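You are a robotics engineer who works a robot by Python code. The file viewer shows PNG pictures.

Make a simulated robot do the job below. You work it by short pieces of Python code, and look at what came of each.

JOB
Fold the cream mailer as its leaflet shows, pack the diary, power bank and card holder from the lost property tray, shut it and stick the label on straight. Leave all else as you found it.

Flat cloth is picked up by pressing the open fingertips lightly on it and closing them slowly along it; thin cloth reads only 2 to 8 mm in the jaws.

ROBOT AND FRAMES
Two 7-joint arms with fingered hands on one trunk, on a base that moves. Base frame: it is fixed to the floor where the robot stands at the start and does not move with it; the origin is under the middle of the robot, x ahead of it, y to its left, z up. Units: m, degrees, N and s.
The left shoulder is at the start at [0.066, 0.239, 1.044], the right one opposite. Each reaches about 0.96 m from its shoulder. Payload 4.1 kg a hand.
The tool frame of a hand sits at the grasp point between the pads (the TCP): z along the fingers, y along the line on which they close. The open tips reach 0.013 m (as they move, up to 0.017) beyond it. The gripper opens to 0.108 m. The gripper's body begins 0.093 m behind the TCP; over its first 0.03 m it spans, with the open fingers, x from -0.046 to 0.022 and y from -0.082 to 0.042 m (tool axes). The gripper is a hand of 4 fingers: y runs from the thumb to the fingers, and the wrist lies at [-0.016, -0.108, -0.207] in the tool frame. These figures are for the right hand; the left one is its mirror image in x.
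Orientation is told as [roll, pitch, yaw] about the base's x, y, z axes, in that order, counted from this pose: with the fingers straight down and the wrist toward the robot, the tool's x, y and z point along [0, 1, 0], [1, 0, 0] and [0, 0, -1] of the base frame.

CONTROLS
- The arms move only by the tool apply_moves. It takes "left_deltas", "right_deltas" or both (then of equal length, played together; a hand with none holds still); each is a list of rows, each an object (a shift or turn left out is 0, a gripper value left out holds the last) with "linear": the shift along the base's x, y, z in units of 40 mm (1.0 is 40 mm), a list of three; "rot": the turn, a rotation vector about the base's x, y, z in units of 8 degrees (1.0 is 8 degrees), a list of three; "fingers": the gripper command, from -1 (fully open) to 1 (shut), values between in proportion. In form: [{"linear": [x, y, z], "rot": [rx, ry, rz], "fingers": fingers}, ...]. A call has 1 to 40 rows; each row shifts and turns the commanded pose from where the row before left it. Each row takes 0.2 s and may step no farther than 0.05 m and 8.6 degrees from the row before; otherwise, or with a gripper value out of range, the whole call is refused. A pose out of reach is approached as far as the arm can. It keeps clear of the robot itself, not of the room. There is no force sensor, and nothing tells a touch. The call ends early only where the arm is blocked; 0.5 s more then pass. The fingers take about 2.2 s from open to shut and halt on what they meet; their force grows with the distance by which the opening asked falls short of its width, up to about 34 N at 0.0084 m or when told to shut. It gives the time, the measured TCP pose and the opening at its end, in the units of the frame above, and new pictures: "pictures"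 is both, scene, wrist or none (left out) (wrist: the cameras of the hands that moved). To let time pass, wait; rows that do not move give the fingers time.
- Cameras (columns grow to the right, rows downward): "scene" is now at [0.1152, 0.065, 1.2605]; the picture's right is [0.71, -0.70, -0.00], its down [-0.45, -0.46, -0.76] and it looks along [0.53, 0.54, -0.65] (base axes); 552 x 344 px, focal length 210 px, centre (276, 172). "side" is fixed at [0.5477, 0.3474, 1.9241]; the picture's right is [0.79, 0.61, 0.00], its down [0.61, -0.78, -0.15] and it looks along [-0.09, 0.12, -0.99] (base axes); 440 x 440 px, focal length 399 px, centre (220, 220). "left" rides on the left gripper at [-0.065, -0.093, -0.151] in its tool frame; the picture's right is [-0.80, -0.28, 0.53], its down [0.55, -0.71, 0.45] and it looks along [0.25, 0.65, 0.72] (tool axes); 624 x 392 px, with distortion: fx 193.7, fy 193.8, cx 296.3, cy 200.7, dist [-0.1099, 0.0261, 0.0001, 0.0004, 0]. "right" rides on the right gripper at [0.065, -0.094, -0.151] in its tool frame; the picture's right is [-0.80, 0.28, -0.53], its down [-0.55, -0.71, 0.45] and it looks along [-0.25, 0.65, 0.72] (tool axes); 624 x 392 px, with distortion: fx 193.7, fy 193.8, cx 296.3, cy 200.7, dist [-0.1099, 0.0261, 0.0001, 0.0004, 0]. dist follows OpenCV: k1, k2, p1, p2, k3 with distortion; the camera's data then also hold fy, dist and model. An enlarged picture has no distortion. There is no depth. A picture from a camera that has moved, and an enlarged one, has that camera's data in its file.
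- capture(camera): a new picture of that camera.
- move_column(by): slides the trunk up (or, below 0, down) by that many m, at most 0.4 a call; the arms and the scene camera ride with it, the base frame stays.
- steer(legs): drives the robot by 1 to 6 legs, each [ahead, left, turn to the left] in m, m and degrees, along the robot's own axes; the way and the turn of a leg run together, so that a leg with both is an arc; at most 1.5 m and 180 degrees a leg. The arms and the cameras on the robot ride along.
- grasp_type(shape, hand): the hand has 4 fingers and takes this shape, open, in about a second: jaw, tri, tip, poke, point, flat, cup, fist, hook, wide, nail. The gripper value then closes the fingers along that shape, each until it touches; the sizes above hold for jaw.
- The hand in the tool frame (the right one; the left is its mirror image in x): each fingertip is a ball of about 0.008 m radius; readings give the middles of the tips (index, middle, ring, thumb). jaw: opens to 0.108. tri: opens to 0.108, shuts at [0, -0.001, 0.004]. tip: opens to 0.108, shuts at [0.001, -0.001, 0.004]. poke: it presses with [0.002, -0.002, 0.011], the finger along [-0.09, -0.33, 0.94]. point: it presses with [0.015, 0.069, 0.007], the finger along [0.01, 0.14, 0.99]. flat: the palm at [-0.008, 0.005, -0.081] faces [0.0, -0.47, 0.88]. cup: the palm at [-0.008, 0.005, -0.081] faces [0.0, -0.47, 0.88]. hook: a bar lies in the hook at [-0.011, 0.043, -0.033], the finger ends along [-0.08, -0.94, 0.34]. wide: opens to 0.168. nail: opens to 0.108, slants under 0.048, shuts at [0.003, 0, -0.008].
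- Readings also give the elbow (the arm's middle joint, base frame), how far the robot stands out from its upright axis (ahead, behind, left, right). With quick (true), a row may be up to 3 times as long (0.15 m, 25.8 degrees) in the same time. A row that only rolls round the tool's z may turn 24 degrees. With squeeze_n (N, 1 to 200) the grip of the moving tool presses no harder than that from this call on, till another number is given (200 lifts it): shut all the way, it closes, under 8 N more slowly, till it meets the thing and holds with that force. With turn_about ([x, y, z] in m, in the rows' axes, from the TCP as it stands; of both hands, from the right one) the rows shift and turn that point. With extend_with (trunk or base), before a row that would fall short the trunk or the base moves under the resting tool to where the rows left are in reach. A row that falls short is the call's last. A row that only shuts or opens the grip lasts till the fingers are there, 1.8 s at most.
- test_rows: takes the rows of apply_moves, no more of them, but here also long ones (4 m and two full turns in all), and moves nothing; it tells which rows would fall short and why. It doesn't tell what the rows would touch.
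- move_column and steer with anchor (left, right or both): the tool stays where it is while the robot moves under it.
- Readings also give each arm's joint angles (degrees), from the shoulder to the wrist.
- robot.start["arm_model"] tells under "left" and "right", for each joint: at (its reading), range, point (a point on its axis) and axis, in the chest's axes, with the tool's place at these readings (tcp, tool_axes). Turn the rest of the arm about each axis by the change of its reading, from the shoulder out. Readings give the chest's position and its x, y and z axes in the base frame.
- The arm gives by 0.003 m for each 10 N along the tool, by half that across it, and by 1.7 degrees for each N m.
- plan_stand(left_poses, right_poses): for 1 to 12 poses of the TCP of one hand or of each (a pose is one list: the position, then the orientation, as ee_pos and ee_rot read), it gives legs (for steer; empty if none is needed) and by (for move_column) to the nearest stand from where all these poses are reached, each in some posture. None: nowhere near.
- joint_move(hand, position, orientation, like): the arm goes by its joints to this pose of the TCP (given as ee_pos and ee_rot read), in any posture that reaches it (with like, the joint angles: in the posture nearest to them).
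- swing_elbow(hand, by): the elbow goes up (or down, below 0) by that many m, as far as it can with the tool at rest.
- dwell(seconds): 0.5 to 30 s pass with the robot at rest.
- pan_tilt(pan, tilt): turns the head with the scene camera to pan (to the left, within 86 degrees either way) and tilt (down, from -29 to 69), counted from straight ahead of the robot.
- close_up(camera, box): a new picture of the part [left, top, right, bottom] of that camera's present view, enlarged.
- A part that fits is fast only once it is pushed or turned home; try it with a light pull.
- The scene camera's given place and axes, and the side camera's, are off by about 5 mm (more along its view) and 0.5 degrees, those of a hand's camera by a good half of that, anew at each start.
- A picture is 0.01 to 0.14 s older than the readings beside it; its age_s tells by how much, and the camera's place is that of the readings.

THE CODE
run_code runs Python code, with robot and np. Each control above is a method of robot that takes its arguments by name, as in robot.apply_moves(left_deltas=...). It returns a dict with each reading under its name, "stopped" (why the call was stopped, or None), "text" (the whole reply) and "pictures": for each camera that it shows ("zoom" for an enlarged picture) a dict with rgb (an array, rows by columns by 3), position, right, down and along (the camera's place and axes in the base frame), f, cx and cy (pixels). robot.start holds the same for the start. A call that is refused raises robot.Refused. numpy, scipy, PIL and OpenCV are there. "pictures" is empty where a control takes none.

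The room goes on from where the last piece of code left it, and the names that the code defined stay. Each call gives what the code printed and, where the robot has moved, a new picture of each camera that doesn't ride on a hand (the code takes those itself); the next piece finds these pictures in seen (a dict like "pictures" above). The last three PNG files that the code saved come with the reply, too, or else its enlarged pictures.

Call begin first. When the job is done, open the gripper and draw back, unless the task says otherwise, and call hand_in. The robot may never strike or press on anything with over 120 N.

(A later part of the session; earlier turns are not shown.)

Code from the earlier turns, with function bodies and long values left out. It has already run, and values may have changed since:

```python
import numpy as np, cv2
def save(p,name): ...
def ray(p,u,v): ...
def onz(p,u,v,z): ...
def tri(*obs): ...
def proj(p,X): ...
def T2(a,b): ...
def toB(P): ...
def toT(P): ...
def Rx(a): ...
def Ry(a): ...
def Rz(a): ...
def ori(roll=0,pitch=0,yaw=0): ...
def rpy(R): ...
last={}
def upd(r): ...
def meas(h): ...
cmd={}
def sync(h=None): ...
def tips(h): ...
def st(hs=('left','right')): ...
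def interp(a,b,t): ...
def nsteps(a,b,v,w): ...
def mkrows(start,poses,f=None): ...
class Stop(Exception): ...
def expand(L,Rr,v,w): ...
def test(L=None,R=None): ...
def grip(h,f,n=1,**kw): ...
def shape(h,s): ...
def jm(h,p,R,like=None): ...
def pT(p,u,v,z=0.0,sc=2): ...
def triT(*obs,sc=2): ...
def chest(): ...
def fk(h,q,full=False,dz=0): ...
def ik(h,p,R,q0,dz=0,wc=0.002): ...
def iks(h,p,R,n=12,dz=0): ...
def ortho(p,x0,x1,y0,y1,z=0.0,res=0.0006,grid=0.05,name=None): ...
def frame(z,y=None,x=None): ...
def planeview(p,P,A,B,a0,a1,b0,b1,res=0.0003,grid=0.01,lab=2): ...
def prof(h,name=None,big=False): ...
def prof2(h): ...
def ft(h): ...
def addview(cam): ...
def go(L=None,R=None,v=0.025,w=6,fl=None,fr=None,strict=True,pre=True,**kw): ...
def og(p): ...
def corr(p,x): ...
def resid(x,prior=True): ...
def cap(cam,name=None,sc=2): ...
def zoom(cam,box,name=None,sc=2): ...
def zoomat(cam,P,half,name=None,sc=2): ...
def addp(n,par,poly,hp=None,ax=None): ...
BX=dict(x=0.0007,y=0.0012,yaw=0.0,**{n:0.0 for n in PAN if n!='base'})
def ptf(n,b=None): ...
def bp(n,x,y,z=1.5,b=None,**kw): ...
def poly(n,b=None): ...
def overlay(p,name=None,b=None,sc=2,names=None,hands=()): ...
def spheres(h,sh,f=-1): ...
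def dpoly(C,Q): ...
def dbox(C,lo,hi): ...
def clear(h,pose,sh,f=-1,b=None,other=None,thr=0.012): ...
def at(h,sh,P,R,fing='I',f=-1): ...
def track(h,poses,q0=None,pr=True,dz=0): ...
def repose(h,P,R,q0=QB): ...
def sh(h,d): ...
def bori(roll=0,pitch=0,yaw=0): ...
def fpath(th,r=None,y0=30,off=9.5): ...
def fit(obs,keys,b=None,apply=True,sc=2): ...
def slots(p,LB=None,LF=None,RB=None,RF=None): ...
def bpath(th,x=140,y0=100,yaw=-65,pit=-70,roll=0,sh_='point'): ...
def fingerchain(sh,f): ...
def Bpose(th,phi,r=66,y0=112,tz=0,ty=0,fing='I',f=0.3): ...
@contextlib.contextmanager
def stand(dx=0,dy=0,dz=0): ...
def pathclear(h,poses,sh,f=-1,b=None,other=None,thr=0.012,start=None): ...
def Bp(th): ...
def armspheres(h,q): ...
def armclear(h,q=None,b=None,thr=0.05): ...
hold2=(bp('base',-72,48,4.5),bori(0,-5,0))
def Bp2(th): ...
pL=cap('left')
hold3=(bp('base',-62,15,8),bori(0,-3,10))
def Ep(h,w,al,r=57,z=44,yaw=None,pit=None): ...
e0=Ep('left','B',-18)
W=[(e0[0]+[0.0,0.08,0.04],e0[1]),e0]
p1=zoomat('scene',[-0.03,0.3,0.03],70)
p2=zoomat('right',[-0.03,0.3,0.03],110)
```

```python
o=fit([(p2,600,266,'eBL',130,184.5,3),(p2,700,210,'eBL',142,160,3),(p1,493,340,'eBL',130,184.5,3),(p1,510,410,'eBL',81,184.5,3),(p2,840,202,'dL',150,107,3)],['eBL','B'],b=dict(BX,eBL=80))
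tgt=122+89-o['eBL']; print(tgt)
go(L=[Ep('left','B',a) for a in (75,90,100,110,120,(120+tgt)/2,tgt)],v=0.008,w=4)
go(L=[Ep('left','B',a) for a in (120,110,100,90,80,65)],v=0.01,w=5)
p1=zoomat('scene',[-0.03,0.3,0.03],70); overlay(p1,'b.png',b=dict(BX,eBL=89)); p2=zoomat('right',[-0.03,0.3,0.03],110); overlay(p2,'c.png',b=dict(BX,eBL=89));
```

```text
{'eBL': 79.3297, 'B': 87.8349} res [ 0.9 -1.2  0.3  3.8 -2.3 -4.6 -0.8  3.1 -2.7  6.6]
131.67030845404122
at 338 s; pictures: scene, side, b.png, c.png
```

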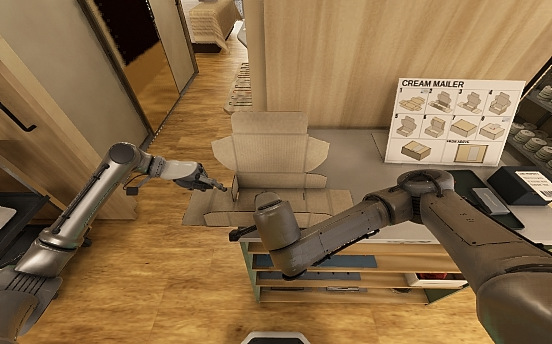

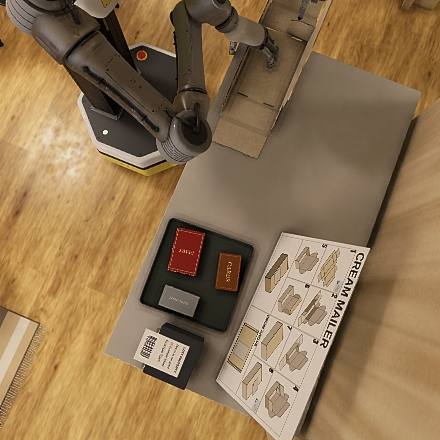

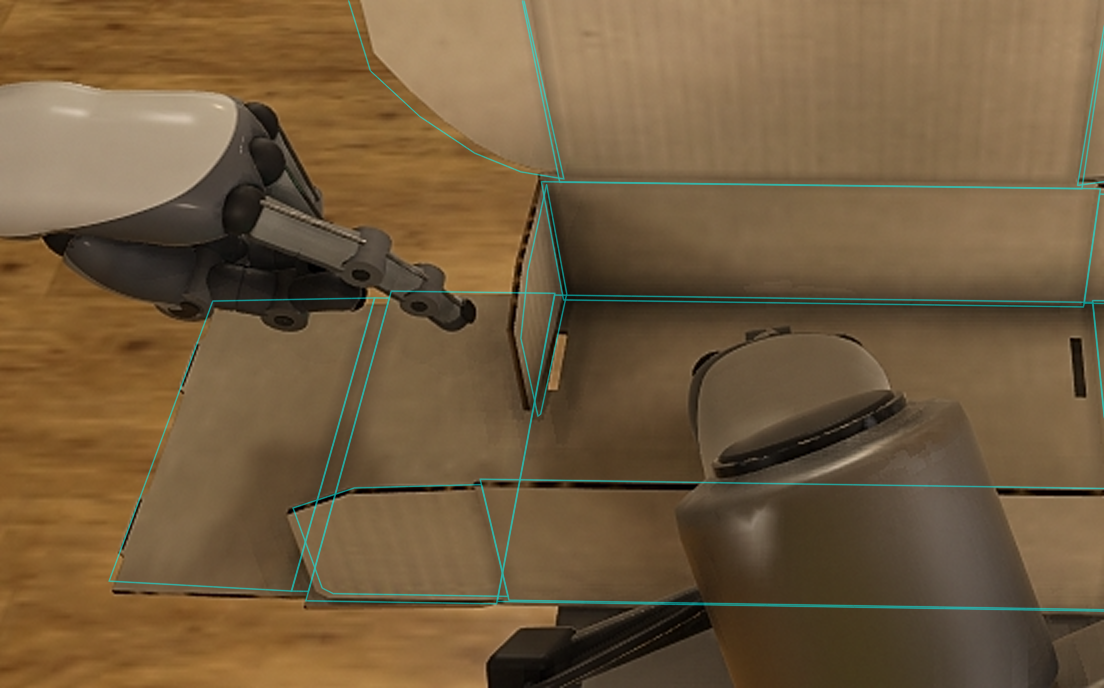

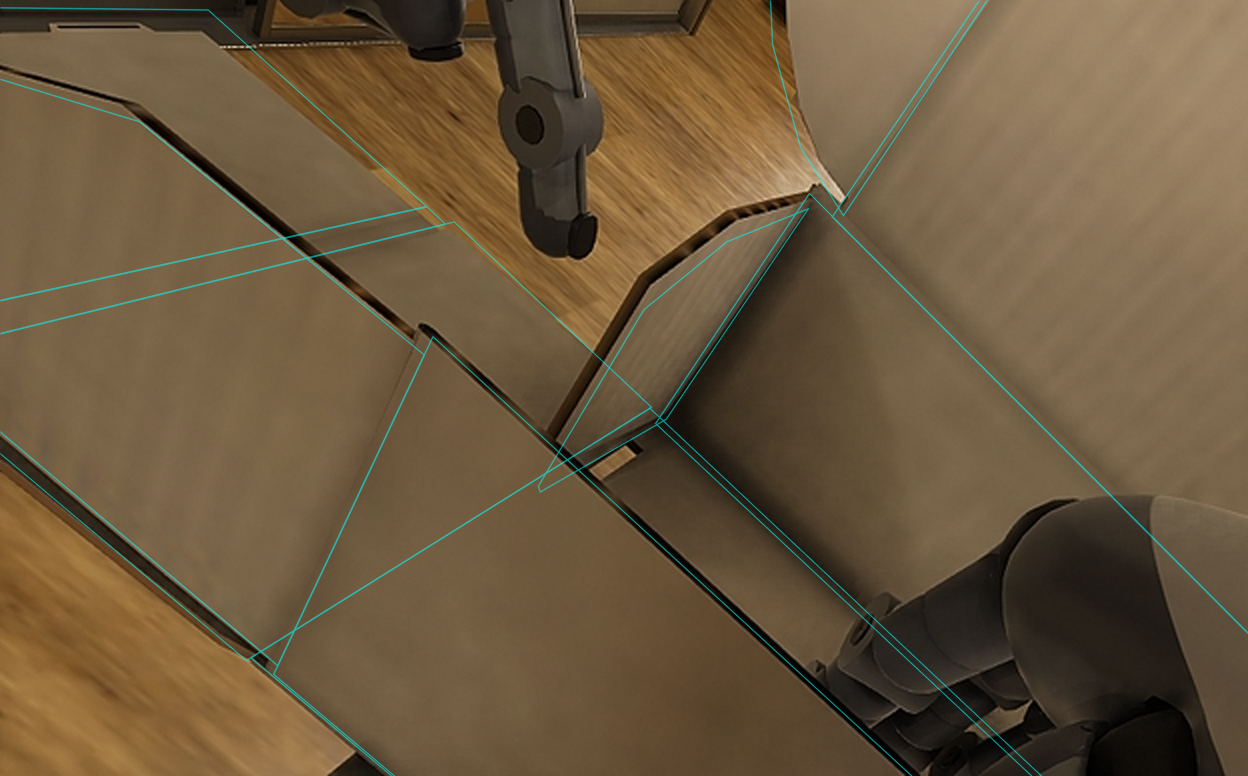

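```python
BX.update(eBL=87,B=86.5)
e0=Ep('left','F',-18)
W=[(cmd['left'][0]+[-0.02,0.05,0.07],cmd['left'][1]),(e0[0]+[-0.01,0.03,0.08],e0[1]),e0]
print(pathclear('left',W,'point',thr=0.02,other=('right',hold3,'jaw',-0.8))); go(L=W,v=0.02)
def Ef(h,a): return Ep(h,'F',a,pit=np.interp(a,[0,60,128],[-15,-14,-12]),yaw=np.interp(a,[0,60,128],[-45,-70,-105]))
print([clear('left',Ef('left',a),'point',b=dict(BX,eFL=a)) for a in (90,110,131)])
go(L=[Ef('left',a) for a in list(range(0,131,10))+[131]],v=0.008,w=4); st()
overlay(zoomat('scene',[-0.08,0.3,0.03],70),'a.png',b=dict(BX,eFL=131,F=92))
go(L=[Ef('left',a) for a in (120,110,100,90,80,70,60)],v=0.01,w=5)
p1=zoomat('scene',[-0.08,0.3,0.03],70); overlay(p1,'b.png',b=dict(BX,eFL=88,F=92)); p2=zoomat('right',[-0.08,0.3,0.03],130); overlay(p2,'c.png',b=dict(BX,eFL=88,F=92));
```

```text
{'eFL': ('I3', 17, 2)}
PRETEST ['left hand would fall short: row 12, 13, 14 (row 12: joint 4 at its end (1 is at the shoulder); short by 0.012 m and 3.0 degrees; another posture of the arm reaches the last pose; with extend_with the robot looks for a place from which the rows are in reach)']
Traceback (most recent call last):
  File "code63", line 4, in <module>
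    print(pathclear('left',W,'point',thr=0.02,other=('right',hold3,'jaw',-0.8))); go(L=W,v=0.02)
                                                                                  ~~^^^^^^^^^^^^
  File "code23", line 8, in go
    if bad: print('PRETEST',bad); raise Stop('pretest')
                                  ^^^^^^^^^^^^^^^^^^^^^
Stop: pretest
at 338 s; pictures: scene, side
```

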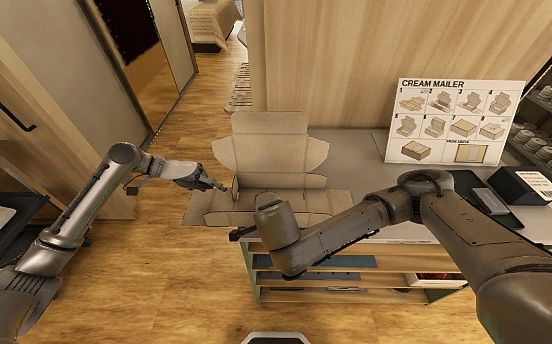

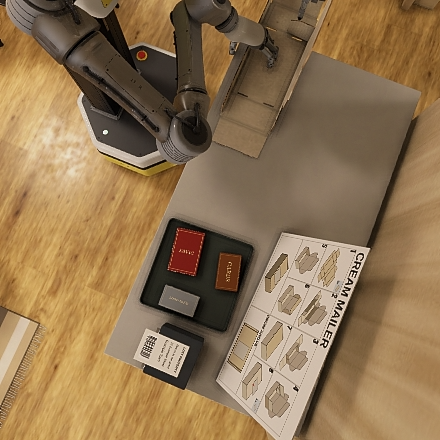

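```python
def Ef(h,a): return Ep(h,'F',a,pit=np.interp(a,[0,60,128],[-25,-20,-14]),yaw=np.interp(a,[0,60,128],[-72,-85,-105]))
print([clear('left',Ef('left',a),'point',b=dict(BX,eFL=max(a,0))) for a in (-18,0,20,50,90,110,131)])
e0=Ef('left',-18)
W=[(cmd['left'][0]+[-0.02,0.05,0.04],cmd['left'][1]),(e0[0]+[-0.0,0.07,0.03],e0[1]),e0]
print(pathclear('left',W,'point',thr=0.02,other=('right',hold3,'jaw',-0.8))); go(L=W,v=0.02)
go(L=[Ef('left',a) for a in list(range(0,131,10))+[131]],v=0.008,w=4); st()
overlay(zoomat('scene',[-0.08,0.3,0.03],70),'a.png',b=dict(BX,eFL=131,F=92))
go(L=[Ef('left',a) for a in (120,110,100,90,80,70,60)],v=0.01,w=5)
p1=zoomat('scene',[-0.08,0.3,0.03],70); overlay(p1,'b.png',b=dict(BX,eFL=88,F=92)); p2=zoomat('right',[-0.08,0.3,0.03],130); overlay(p2,'c.png',b=dict(BX,eFL=88,F=92));
```

```text
[{}, {'eFL': ('I3', 0)}, {'eFL': ('I3', 0)}, {'eFL': ('I3', 0)}, {'eFL': ('I3', 0)}, {'eFL': ('I3', 0), 'eBL': ('I2', 12)}, {'eFL': ('I3', 0), 'eBL': ('M2', -9)}]
{'eFL': ('I3', 17, 2)}
left pos [-44.608  337.1619  24.4   ] rpy [   0.   -14.5 -105.2] err [-0.3 -1.1 -0.1] [-0.5  0.1 -0. ] w 0.1037 point J [31.1, 41.4, -22.0, 106.3, 99.8, -87.3, -57.2]
right pos [-115.9934  208.102    11.2   ] rpy [-0.4 -3.9  9.7] err [ 0.2 -1.3  3.2] [-0.2 -1.  -0.1] w 0.0962 jaw J [59.5, 27.8, -90.8, 130.9, 15.2, -100.5, 103.5]
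at 351 s; pictures: scene, side, a.png, b.png, c.png
```

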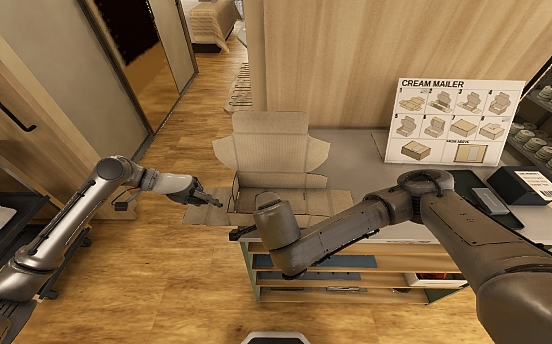

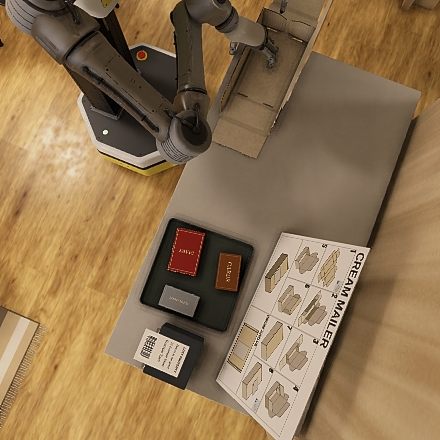

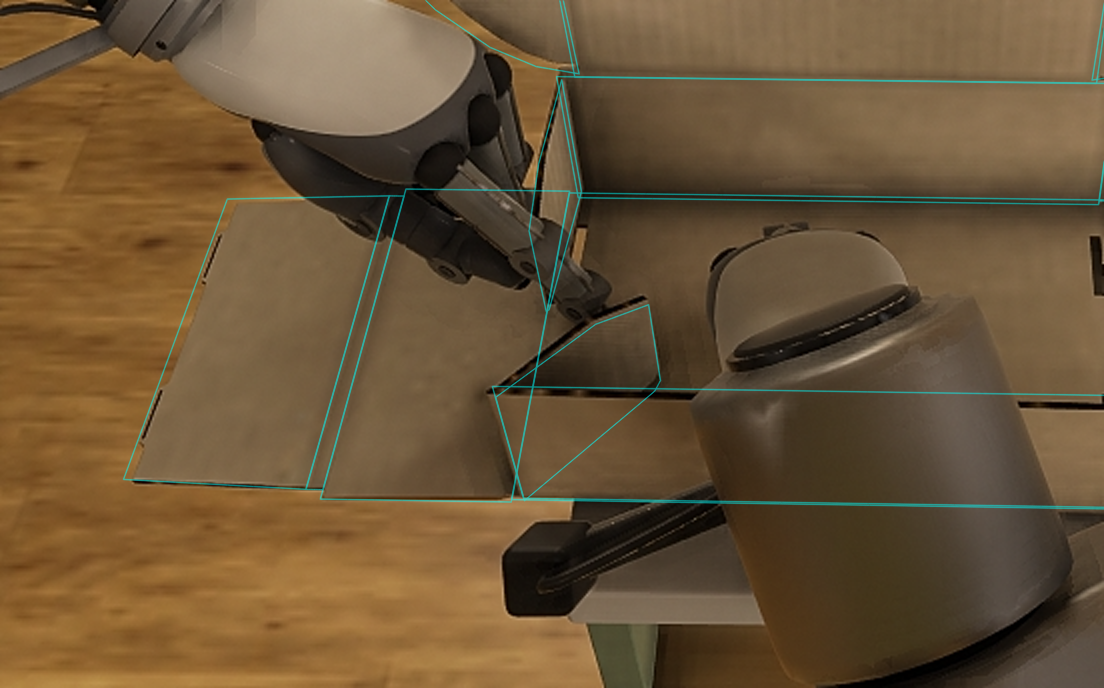

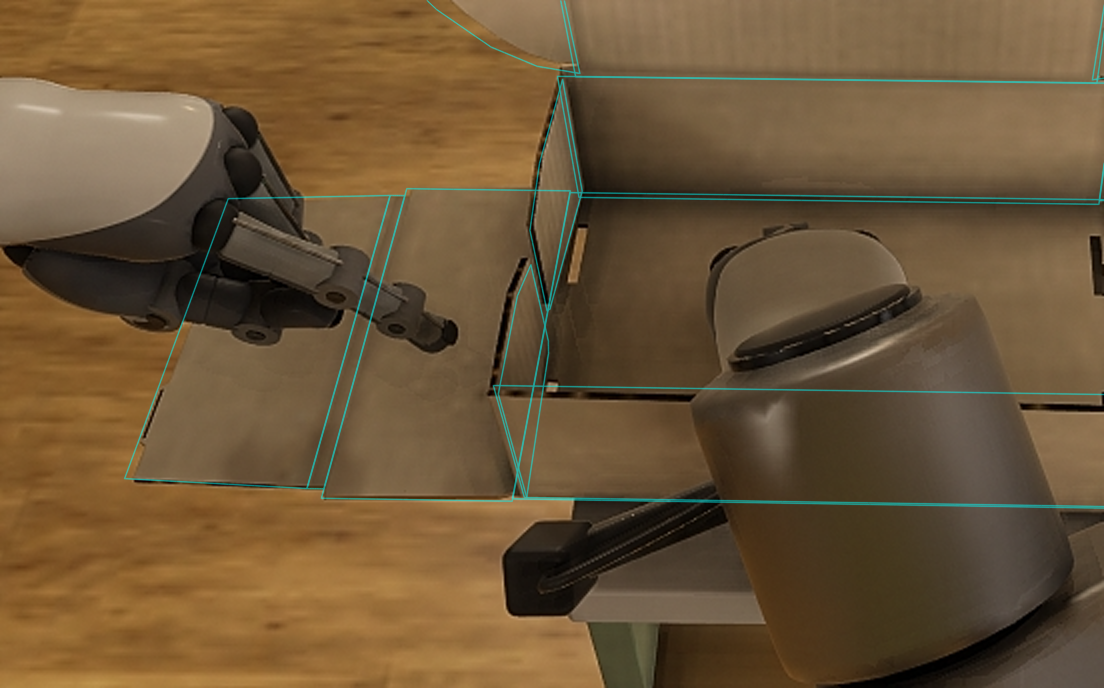

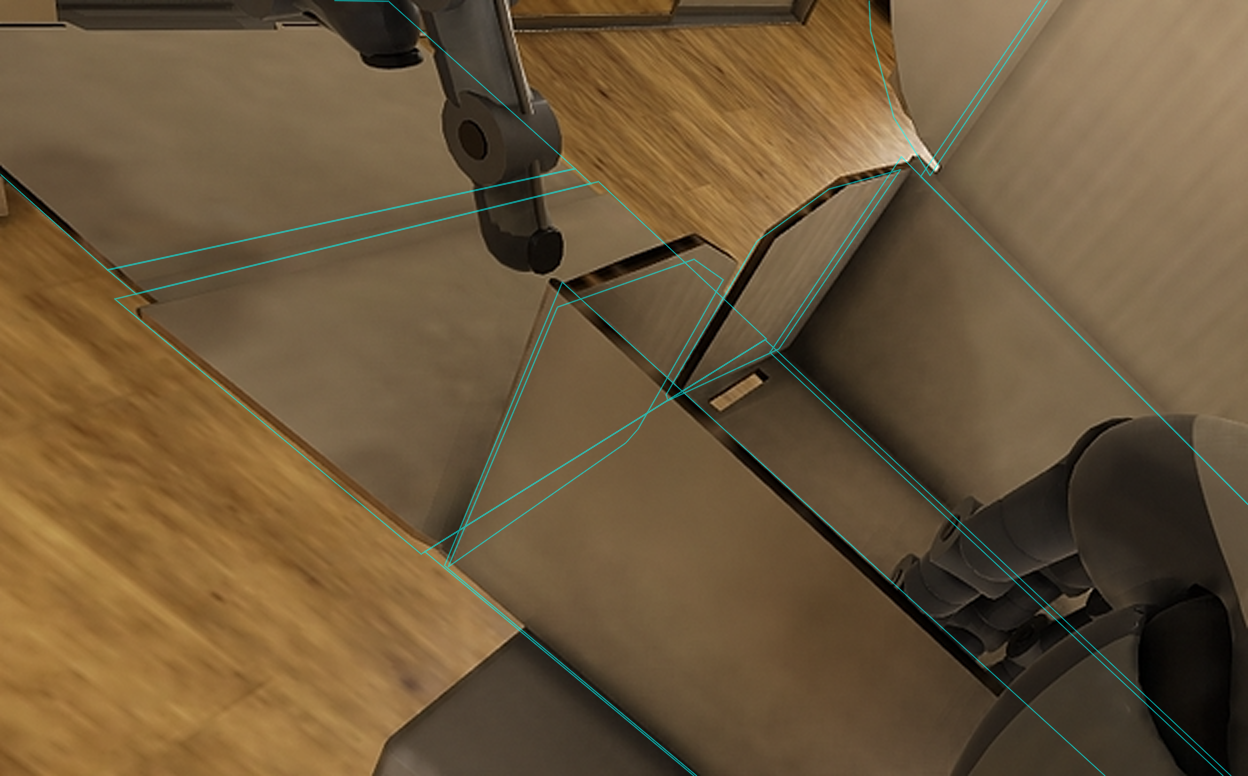

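```python
BX.update(eFL=87,F=90,lid=2)
go(L=sh('left',[0,0.05,0.09]),v=0.02)
W=[sh('right',[-0.005,0,0.11]),(cmd['right'][0]+[-0.0,-0.28,0.13],bori(0,-10,70))]
print(pathclear('right',W,'jaw',-0.8)); go(R=W,v=0.02); shape('right','point')
shape('left','jaw'); grip('left',-0.8)
holdL=(bp('base',-62,5,7.5),bori(0,-3,-10))
W=[(holdL[0]+[-0.005,0.06,0.13],bori(0,-3,-30)),(holdL[0]+[-0.005,0,0.11],holdL[1]),(holdL[0]+[0,0,0.015],holdL[1])]
print(pathclear('left',W,'jaw',-0.8,other=('right',cmd['right'],'point',-1))); go(L=W,v=0.02); go(L=holdL,v=0.005); st()
qs=track('right',[Ep('right','B',-18),Ep('right','B',60),Ep('right','B',131),Ef('right',-18),Ef('right',131)])
print([armclear('right',q) for q in qs])
overlay(zoomat('scene',[-0.05,0.15,0.03],110),'a.png');
```

```text
{'base': ('I3', 4, 0), 'table': ('T3', 6, 0)}
{'base': ('I3', 10, 2), 'table': ('T3', 12, 2)}
PRETEST ['left hand would fall short: row 11, 12, 13 (row 11: joint 3, 4 at its end (1 is at the shoulder); short by 0.018 m and 5.0 degrees; another posture of the arm reaches the last pose; with extend_with the robot looks for a place from which the rows are in reach)']
Traceback (most recent call last):
  File "code65", line 8, in <module>
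    print(pathclear('left',W,'jaw',-0.8,other=('right',cmd['right'],'point',-1))); go(L=W,v=0.02); go(L=holdL,v=0.005); st()
                                                                                   ~~^^^^^^^^^^^^
  File "code23", line 8, in go
    if bad: print('PRETEST',bad); raise Stop('pretest')
                                  ^^^^^^^^^^^^^^^^^^^^^
Stop: pretest
at 362 s; pictures: scene, side
```

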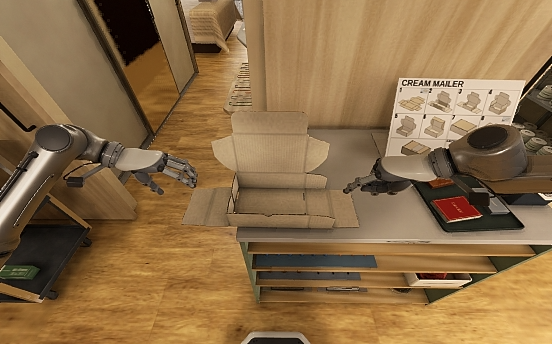

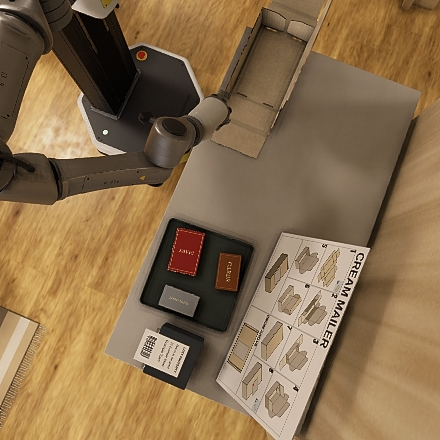

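```python
r=upd(robot.move_column(by=0.04)); r=upd(robot.steer(legs=[[-0.09,0.0,0]])); print(r['stopped'],last['robot x, y, heading']); sync(); st()
print(pathclear('left',W,'jaw',-0.8,other=('right',cmd['right'],'point',-1))); go(L=W,v=0.02); go(L=holdL,v=0.005); st()
qs=track('right',[Ep('right','B',-18),Ep('right','B',60),Ep('right','B',131),Ef('right',-18),Ef('right',131)])
print([armclear('right',q) for q in qs])
overlay(zoomat('scene',[-0.05,0.15,0.03],100),'a.png');
```

```text
None [-0.2901, 0.7301, 15.6]
left pos [-158.088   455.9245  148.1   ] rpy [ -0.1 -20.3 -85.1] err [0. 0. 0.] [0. 0. 0.] w 0.0986 jaw J [16.8, 55.6, -0.5, 115.4, 110.5, -80.9, -48.0]
right pos [-204.8141  -73.4821  176.7   ] rpy [  0.2 -10.2  69.6] err [0. 0. 0.] [0. 0. 0.] w 0.1038 point J [94.4, 94.4, -124.7, 124.7, -25.9, 19.8, 95.1]
{'base': ('I3', 10, 2), 'table': ('T3', 12, 2)}
left pos [-117.676   201.0985   10.9   ] rpy [  0.5  -3.8 -10.2] err [-1.4  1.7  3.4] [ 0.3 -0.9  0. ] w 0.0982 jaw J [28.1, 21.6, -55.2, 117.4, 1.7, -89.3, 57.1]
right pos [-205.8547  -74.6515  176.2   ] rpy [  0.1 -10.2  69.8] err [-1.  -1.2 -0.5] [-0.  -0.1  0.2] w 0.1038 point J [94.4, 94.4, -124.7, 124.8, -25.9, 19.7, 95.1]
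[ 0.066 -0.033  0.015] [  0. -25.  92.] [  69.   29. -147.   18.   46.   85.   53.] minmargin 0 err 0.012 elb [-0.23 -0.17  0.27]
[-0.012 -0.021  0.023] [  0. -22.  85.] [  70.   55. -110.   72.    9.   47.   55.] minmargin 37 err 0.001 elb [-0.28 -0.3   0.36]
[-0.052  0.047  0.034] [  0. -12.  55.] [  71.   60. -107.  104.   -0.   -7.   82.] minmargin 40 err 0.0 elb [-0.29 -0.33  0.38]
[-0.161 -0.035  0.017] [  0. -25.  72.] [ 38.  73. -79. 107. -10.  20.  61.] minmargin 37 err 0.0 elb [-0.43 -0.41  0.31]
[-0.049  0.05   0.029] [ -0. -14. 105.] [ 59.  45. -76.  63. -43.  64.  81.] minmargin 51 err 0.0 elb [-0.27 -0.26  0.28]
[{}, {}, {}, {}, {}]
at 371 s; pictures: scene, side, a.png
```

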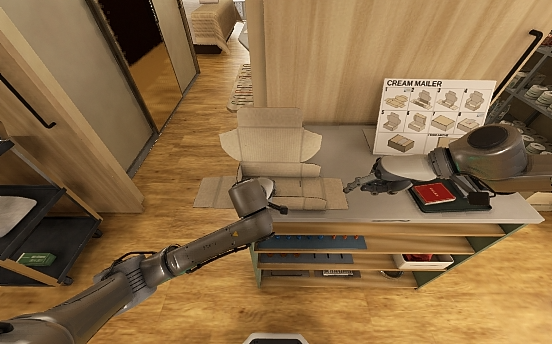

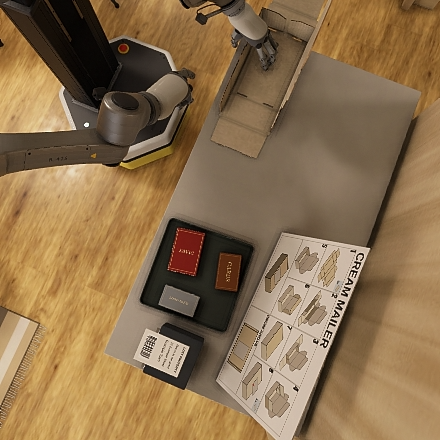

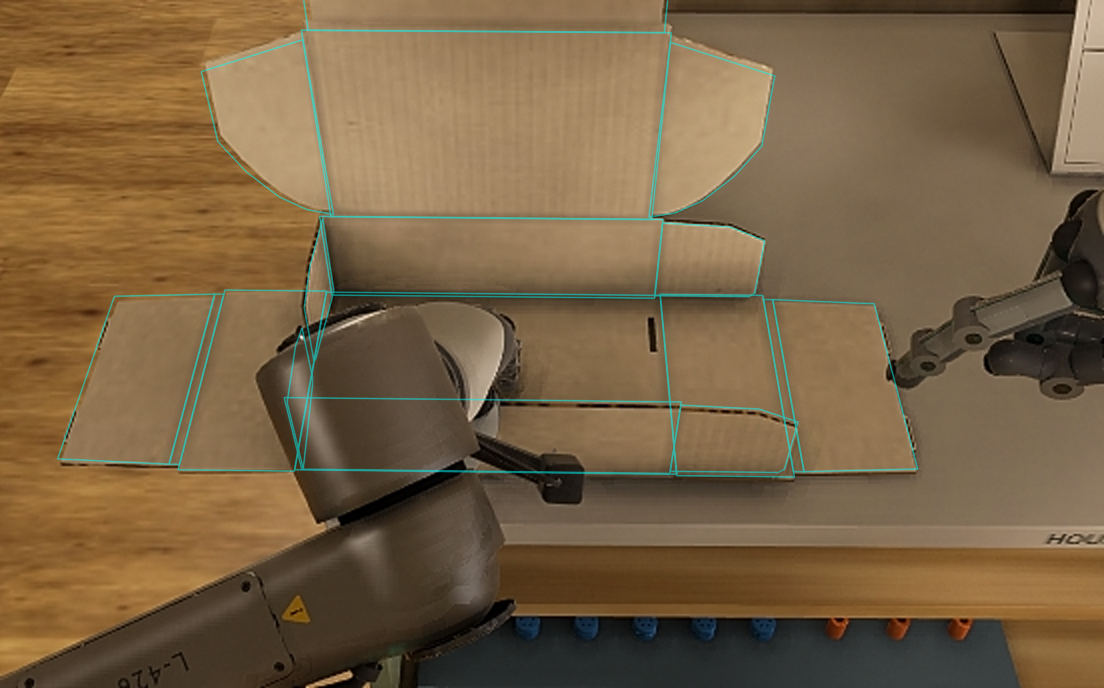

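```python
def Eb(h,a): return Ep(h,'B',a,r=np.interp(a,[0,30],[60,57]),pit=np.interp(a,[0,60,128],[-22,-20,-12]),yaw=np.interp(a,[0,60,128],[-74,-72,-55]))
print([clear('right',Eb('right',a),'point',b=dict(BX,eBR=max(a,0)),other=('left',holdL,'jaw',-0.8)) for a in (-14,0,20,50,90,110,132)])
e0=Eb('right',-14); W=[(e0[0]+[-0.08,-0.09,0.08],e0[1]),(e0[0]+[-0.01,-0.06,0.02],e0[1]),e0]
print(pathclear('right',W,'point',thr=0.03)); go(R=W,v=0.02); print(armclear('right'))
go(R=[Eb('right',a) for a in list(range(0,131,10))+[133]],v=0.008,w=4); st()
overlay(zoomat('scene',[-0.03,0.1,0.03],60),'a.png',b=dict(BX,eBR=132))
go(R=[Eb('right',a) for a in (120,110,100,90,80,70,60)],v=0.01,w=5)
p1=zoomat('side',[-0.03,0.1,0.03],60); overlay(p1,'b.png',b=dict(BX,eBR=88)); p2=zoomat('left',[-0.03,0.08,0.03],120); overlay(p2,'c.png',b=dict(BX,eBR=88));
```

```text
[{}, {'eBR': ('I3', -1)}, {'eBR': ('I3', 0)}, {'eBR': ('I3', 0)}, {'eBR': ('I3', 0)}, {'eBR': ('I3', 0)}, {'eBR': ('I3', 0)}]
{'eBR': ('I3', 11, 2)}
{}
left pos [-117.6239  201.2916   10.8   ] rpy [  0.3  -4.  -10.1] err [-1.4  1.9  3.3] [ 0.1 -1.   0.1] w 0.0986 jaw J [28.0, 21.6, -55.4, 117.4, 1.2, -89.2, 57.3]
right pos [-53.3116  50.0148  34.9   ] rpy [  0.  -12.1  55. ] err [-2.3  1.5  0.7] [ 0.1 -0.1  0.2] w 0.1038 point J [69.6, 60.7, -104.2, 106.7, 6.7, -9.5, 74.0]
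at 385 s; pictures: scene, side, a.png, b.png, c.png
```

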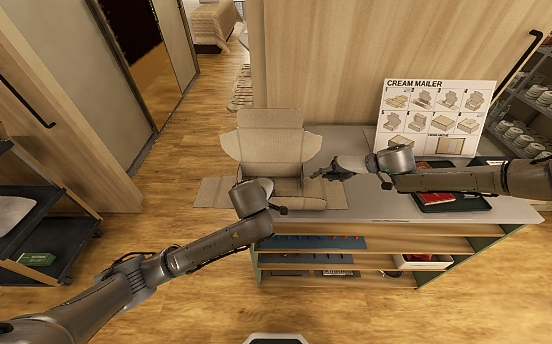

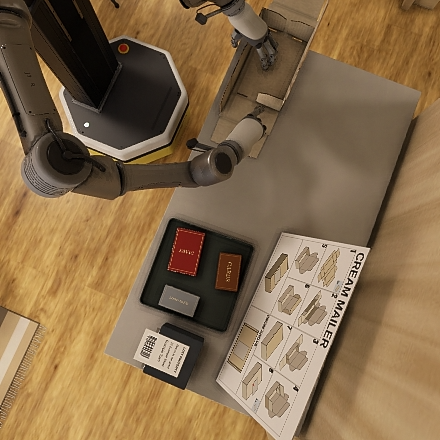

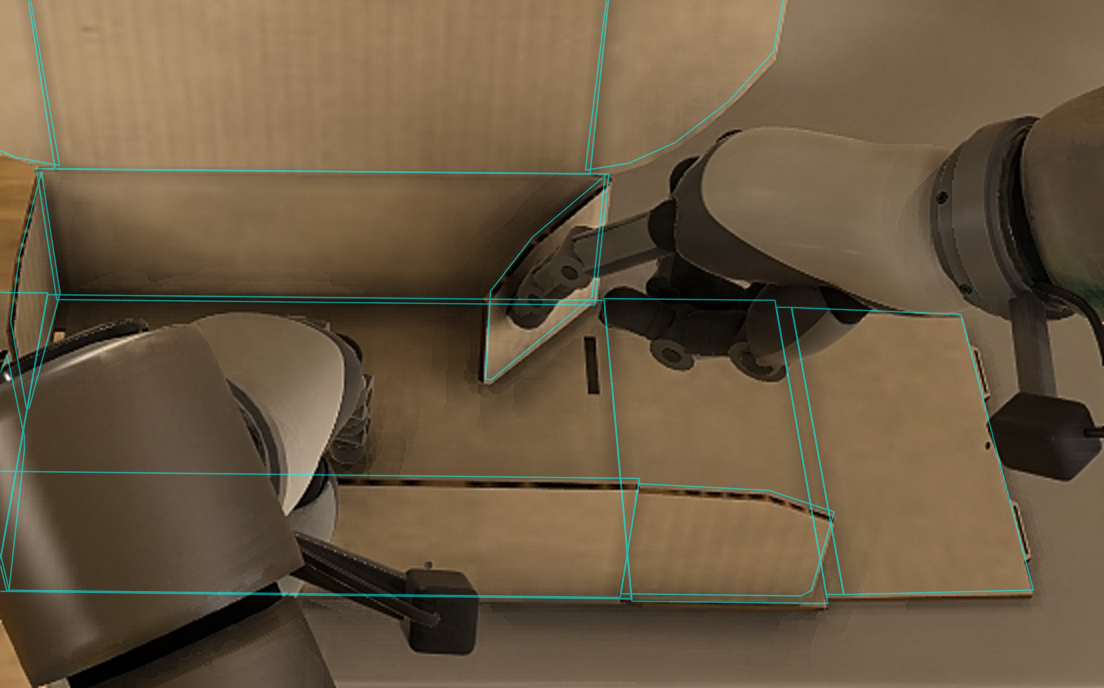

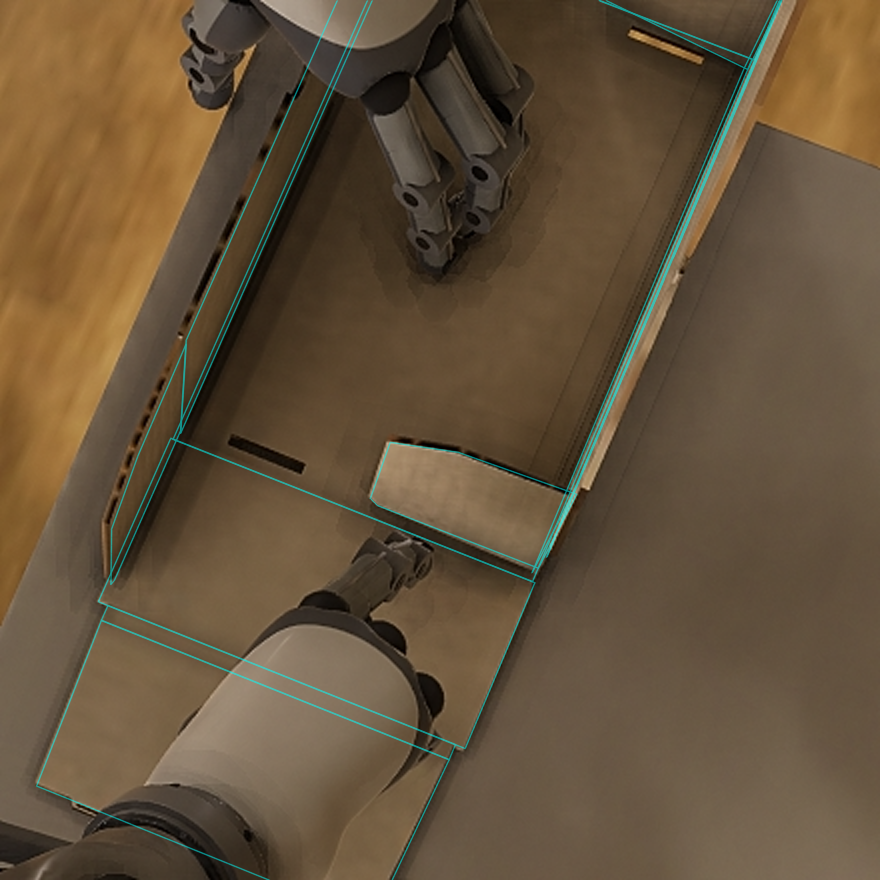

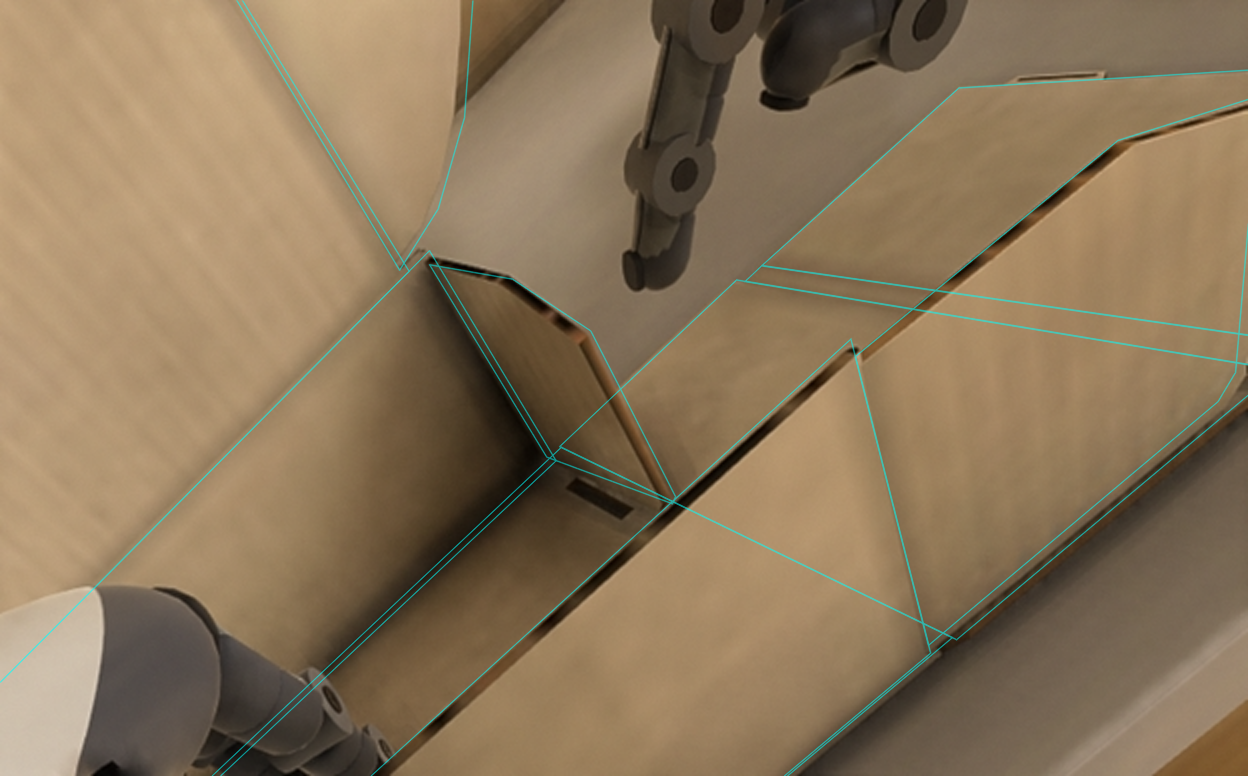

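```python
BX.update(eBR=90.5,B=87)
def Ef(h,a): return Ep(h,'F',a,pit=np.interp(a,[0,60,128],[-20,-14,-5]),yaw=np.interp(a,[0,60,128],[-60,-78,-92]))
print([clear('right',Ef('right',a),'point',b=dict(BX,eFR=max(a,0)),other=('left',holdL,'jaw',-0.8)) for a in (-18,0,20,50,90,110,131)])
e0=Ef('right',-18)
W=[(cmd['right'][0]+[-0.02,-0.05,0.04],cmd['right'][1]),(e0[0]+[-0.0,-0.07,0.04],e0[1]),e0]
print(pathclear('right',W,'point',thr=0.02,other=('left',holdL,'jaw',-0.8))); go(R=W,v=0.02)
go(R=[Ef('right',a) for a in list(range(0,131,10))+[131]],v=0.008,w=4); st()
go(R=[Ef('right',a) for a in (120,110,100,90,80,70,60)],v=0.01,w=5)
go(R=sh('right',[0,-0.06,0.08]))
p1=zoomat('side',[-0.05,0.19,0.03],75); overlay(p1,'b.png',b=dict(BX,eFR=88)); p2=zoomat('left',[-0.06,0.08,0.03],120); overlay(p2,'c.png',b=dict(BX,eFR=88));
```

```text
[{}, {'eFR': ('I3', 0)}, {'eFR': ('I3', 0)}, {'eFR': ('I3', 0)}, {'eFR': ('I3', 0)}, {'eFR': ('I3', 0)}, {'eFR': ('I3', 0), 'eBR': ('M2', 8)}]
{'eFR': ('I3', 17, 2)}
left pos [-117.6131  200.5637   11.8   ] rpy [  0.3  -4.  -10.2] err [-1.4  1.2  4.3] [ 0.1 -1.   0. ] w 0.099 jaw J [27.9, 21.7, -55.5, 117.3, 1.1, -88.9, 57.3]
right pos [-62.5294  43.4908  39.3   ] rpy [-0.3 -5.3 91.8] err [ 0.6  0.7 -0.3] [ 0.3 -0.3 -0. ] w 0.1038 point J [88.8, 51.7, -127.7, 90.1, 3.7, 29.2, 64.0]
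at 400 s; pictures: scene, side, b.png, c.png
```

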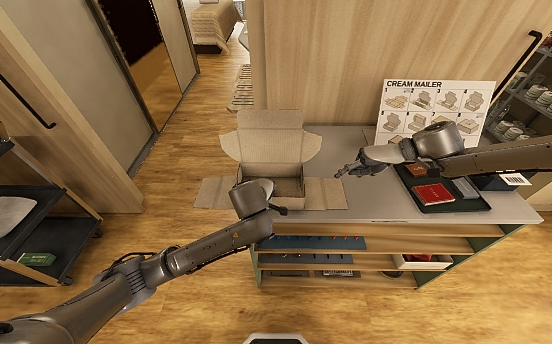

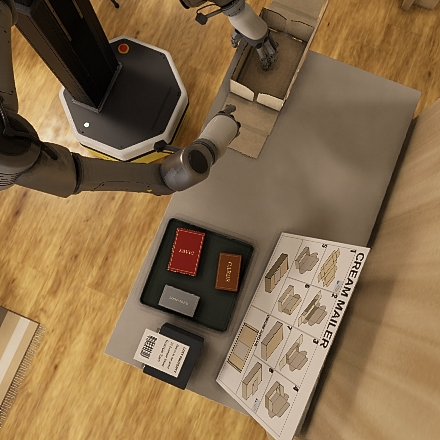

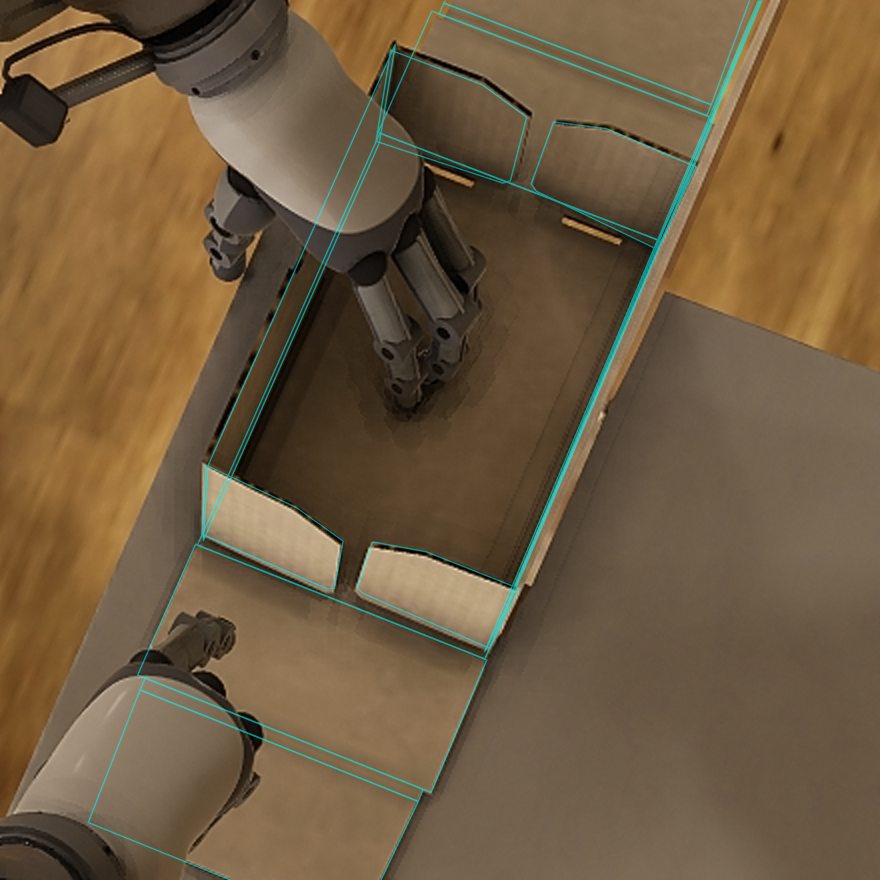

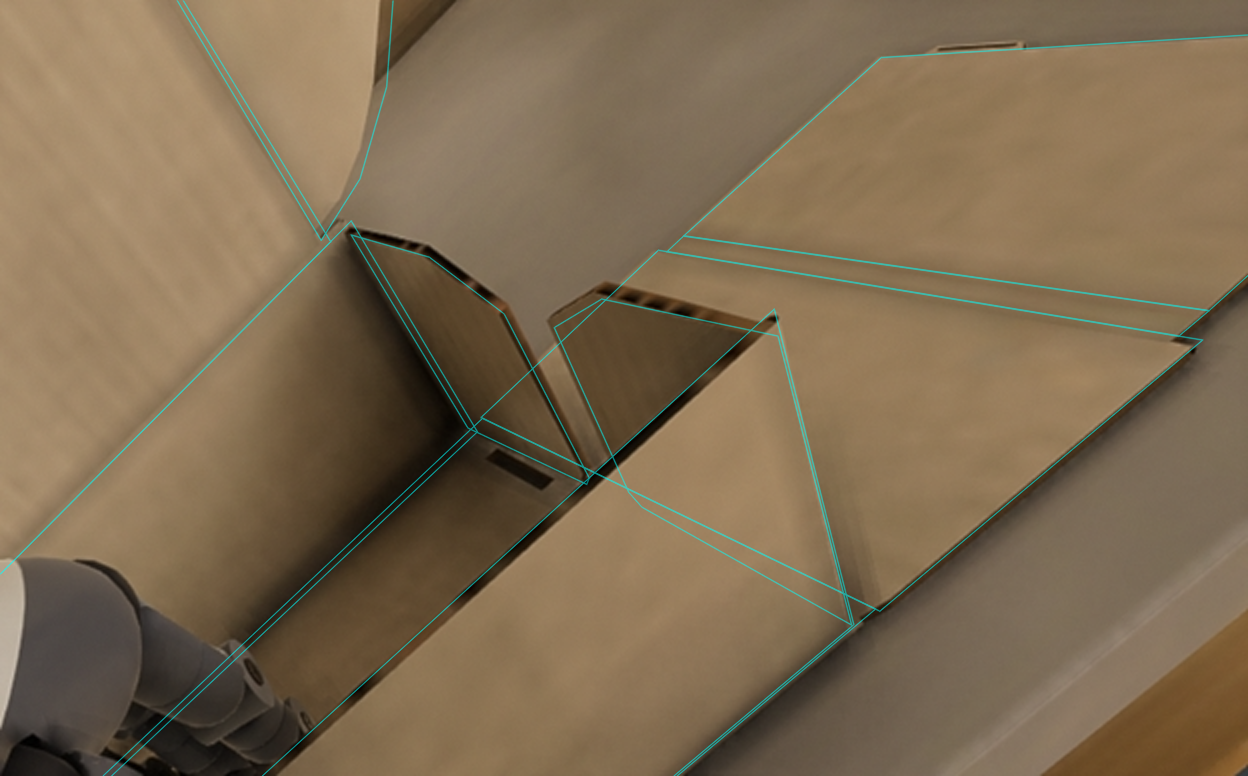

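```python
BX.update(eFR=87.5,F=90,B=87,lid=1)
def sstate(c,u):
    # u: direction of inner panel in degrees
    if u<=125: s=u*90/125 if u>0 else u; p=max(0,(u-s)/2)
    else: s=90;p=(u-90)/2
    return {'s'+c:s,'p'+c:p,'i'+c:p}
def Sp(h,u,x0=3,dz=0,squeeze=0):
    sg=1 if h=='left' else -1; c='L' if sg>0 else 'R'; b=dict(BX,**sstate(c,u))
    d=np.interp(u,[0,125,180,240,270],[54,52,54,52,49])
    Pf=bp('i'+c,x0,sg*(197.5+d),-8,b=b)
    if u<175:
        pit=np.interp(u,[0,60,125,175],[-80,-62,-42,-27]); f=-0.15
    else:
        ht=np.interp(u,[175,210,240,270],[57,46,36,29]); Pt=bp('s'+c,x0,sg*(118.5+ht-1.5),-8,b=b)
        D=Rz(-BX['yaw'])@(Pf-Pt); pit=-np.degrees(np.arctan2(D[2],abs(D[1]))); w=np.hypot(D[1],D[2])
        fs=np.linspace(-1,1,81); ws=[fingerchain('jaw',k)['M'][3][1]-fingerchain('jaw',k)['T'][3][1] for k in fs]
        f=float(np.interp(-w*1000,-np.array(ws),fs))
    return at(h,'jaw',Pf,bori(0,pit,-90*sg),'M',f),f,b
holdR=(bp('base',-60,-38,7.5),bori(0,-3,12))
print(clear('right',holdR,'jaw',-0.8,thr=0.02))
for u in (-12,0,30,60,90,125,150,174,175,195,210,225,240,255,270):
    P,f,b=Sp('left',u)
    if u<0: b=BX
    print(u,P[0].round(3),rpy(P[1]).round(),round(f,2),clear('left',P,'jaw',f,b=b,other=('right',holdR,'jaw',-0.8)))
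qs=track('left',[Sp('left',u)[0] for u in(125,-12,60,125,180,270)]); print([armclear('left',q) for q in qs])
```

```text
{'base': ('I3', -5), 'F': ('T1', 14), 'table': ('I3', -2)}
-12 [-0.06   0.452 -0.073] [  0. -80. -90.] -0.15 {'iL': ('M2', 6)}
0 [-0.06   0.457 -0.046] [  0. -80. -90.] -0.15 {'iL': ('M3', -7)}
30 [-0.06   0.454  0.014] [  0. -71. -90.] -0.15 {'iL': ('M2', -9)}
60 [-0.06   0.427  0.065] [ -0. -62. -90.] -0.15 {'iL': ('M2', -2)}
90 [-0.061  0.382  0.097] [  0. -53. -90.] -0.15 {'iL': ('M3', 0)}
125 [-0.061  0.321  0.105] [  0. -42. -90.] -0.15 {'iL': ('I3', 0)}
150 [-0.061  0.303  0.096] [  0. -35. -90.] -0.15 {'sL': ('T3', 11), 'pL': ('T3', 12), 'iL': ('I3', 0)}
174 [-0.061  0.293  0.08 ] [  0. -27. -90.] -0.15 {'eFL': ('T3', 5), 'eBL': ('T3', 8), 'sL': ('T3', 4), 'pL': ('T3', 10), 'iL': ('I3', -1)}
175 [-0.061  0.291  0.079] [  0. -28. -90.] -0.11 {'eFL': ('T3', 1), 'eBL': ('T3', 6), 'sL': ('T3', 1), 'pL': ('T3', 9), 'iL': ('I3', -1)}
195 [-0.061  0.289  0.066] [  0. -18. -90.] -0.04 {'eFL': ('T3', 1), 'eBL': ('T3', 6), 'sL': ('T3', 0), 'pL': ('T3', 10), 'iL': ('I3', -1)}
210 [-0.061  0.29   0.057] [  0. -11. -90.] 0.06 {'eFL': ('T3', 1), 'eBL': ('T3', 6), 'sL': ('T3', 0), 'pL': ('T2', 10), 'iL': ('I3', -1)}
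225 [-0.061  0.293  0.048] [  0.  -5. -90.] 0.2 {'eFL': ('T3', 0), 'eBL': ('T3', 6), 'sL': ('T3', 0), 'pL': ('T2', 11), 'iL': ('I3', -1)}
240 [-0.061  0.297  0.04 ] [  0.   1. -90.] 0.38 {'eFL': ('T3', 0), 'eBL': ('T3', 6), 'sL': ('T3', 0), 'pL': ('T2', 11), 'iL': ('I3', -1)}
255 [-0.061  0.303  0.035] [  0.   6. -90.] 0.59 {'eFL': ('T3', 0), 'eBL': ('T3', 7), 'sL': ('T3', 0), 'pL': ('T2', 10), 'iL': ('I3', 0)}
270 [-0.061  0.309  0.031] [  0.   9. -90.] 0.81 {'eFL': ('T3', 0), 'eBL': ('R3', 6), 'sL': ('T3', 0), 'pL': ('T2', 8), 'iL': ('I3', 0)}
[-0.061  0.321  0.105] [  0. -42. -90.] [ 46.  55. -68.  75. -14.  59.  69.] minmargin 22 err 0.0 elb [-0.34  0.67  0.27]
[-0.06   0.452 -0.073] [  0. -80. -90.] [  44.   29. -145.   21.   81.  115.   35.] minmargin 0 err 0.628 elb [-0.34  0.55  0.15]
[-0.06   0.427  0.065] [ -0. -62. -90.] [ 45.  49. -81.  47.  12.  92.  50.] minmargin 0 err 0.158 elb [-0.34  0.64  0.23]
[-0.061  0.321  0.105] [  0. -42. -90.] [ 46.  54. -66.  74. -16.  60.  70.] minmargin 41 err 0.0 elb [-0.35  0.67  0.26]
[-0.061  0.29   0.075] [  0. -26. -90.] [ 51.  53. -69.  77. -34.  51.  85.] minmargin 64 err 0.0 elb [-0.32  0.65  0.28]
[-0.061  0.309  0.031] [  0.   9. -90.] [ 67.  50. -82.  77. -68.  53. 118.] minmargin 54 err 0.0 elb [-0.27  0.61  0.35]
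[{}, {}, {}, {}, {}, {'dL': (19, 45)}]
at 400 s; pictures: none, as the robot has not moved
```

```python
def Rp(h,a,x0=-45,d=60,yaw=None,pit=None):
    sg=1 if h=='left' else -1; c='L' if sg>0 else 'R'
    if pit is None: pit=np.interp(a,[0,40,90],[-82,-62,-35])
    if yaw is None: yaw=np.interp(a,[0,40,90],[-25,-35,-60])
    return at(h,'point',bp('s'+c,x0,sg*(118.5+d),-8,**{'s'+c:a}),bori(0,pit,yaw*sg))
for a in (-15,0,20,40,60,90): print(a,clear('left',Rp('left',a),'point',b=dict(BX,sL=max(a,0)),other=('right',holdR,'jaw',-0.8)))
W=[sh('left',[-0.005,0,0.115]),(cmd['left'][0]+[-0.1,0.22,0.13],bori(0,-30,-35))]
print(pathclear('left',W,'jaw',-0.8)); go(L=W,v=0.02); shape('left','point')
shape('right','jaw'); grip('right',-0.8)
W=[(holdR[0]+[-0.005,-0.06,0.13],bori(0,-3,30)),(holdR[0]+[-0.005,0,0.11],holdR[1]),(holdR[0]+[0,0,0.015],holdR[1])]
print(pathclear('right',W,'jaw',-0.8,other=('left',cmd['left'],'point',-1))); go(R=W,v=0.02); go(R=holdR,v=0.005); st()
r0=Rp('left',-20); W=[(r0[0]+[-0.09,0.03,0.1],bori(0,-60,-30)),(r0[0]+[-0.08,0.02,0.0],r0[1]),r0]
print(pathclear('left',W,'point',thr=0.03)); test(L=W+[Rp('left',40),Rp('left',90)]);
```

```text
-15 {'sL': ('I2', 12)}
0 {'sL': ('I2', -4), 'pL': ('I2', -3), 'iL': ('I2', 0)}
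20 {'sL': ('I2', -3), 'pL': ('I2', -3), 'iL': ('I2', -1)}
40 {'sL': ('I2', -1), 'pL': ('I2', -1), 'iL': ('I2', 0)}
60 {'sL': ('I3', 0), 'pL': ('I3', 2), 'iL': ('I2', 3)}
90 {'eFL': ('I3', 2), 'sL': ('I3', 0), 'pL': ('I3', 5), 'iL': ('I3', 8)}
{'base': ('I3', 3, 0), 'table': ('T3', 6, 0)}
{'base': ('I3', 10, 2), 'table': ('T3', 11, 2)}
left pos [-219.0267  420.4753  138.3   ] rpy [  0.1 -29.9 -35.4] err [-2.8  1.1  0.8] [ 0.1  0.  -0.2] w 0.1038 point J [42.4, 97.6, -86.8, 133.9, -64.1, -23.9, 136.6]
right pos [-114.7067  157.2096   12.6   ] rpy [-0.2 -3.6 11.8] err [-0.3  0.8  5.1] [-0.1 -0.6 -0. ] w 0.0961 jaw J [83.1, 36.7, -116.2, 120.4, 18.6, -67.4, 120.8]
{'sL': ('I2', 16, 2), 'pL': ('I2', 18, 2), 'iL': ('I2', 20, 2)}
every row is in reach
left fingertips at the last pose, as now bent (base frame): [[0.214, 1.025, 0.912], [0.164, 1.112, 0.919], [0.171, 1.128, 0.922], [0.185, 1.06, 0.917]]
at 415 s; pictures: scene, side
```

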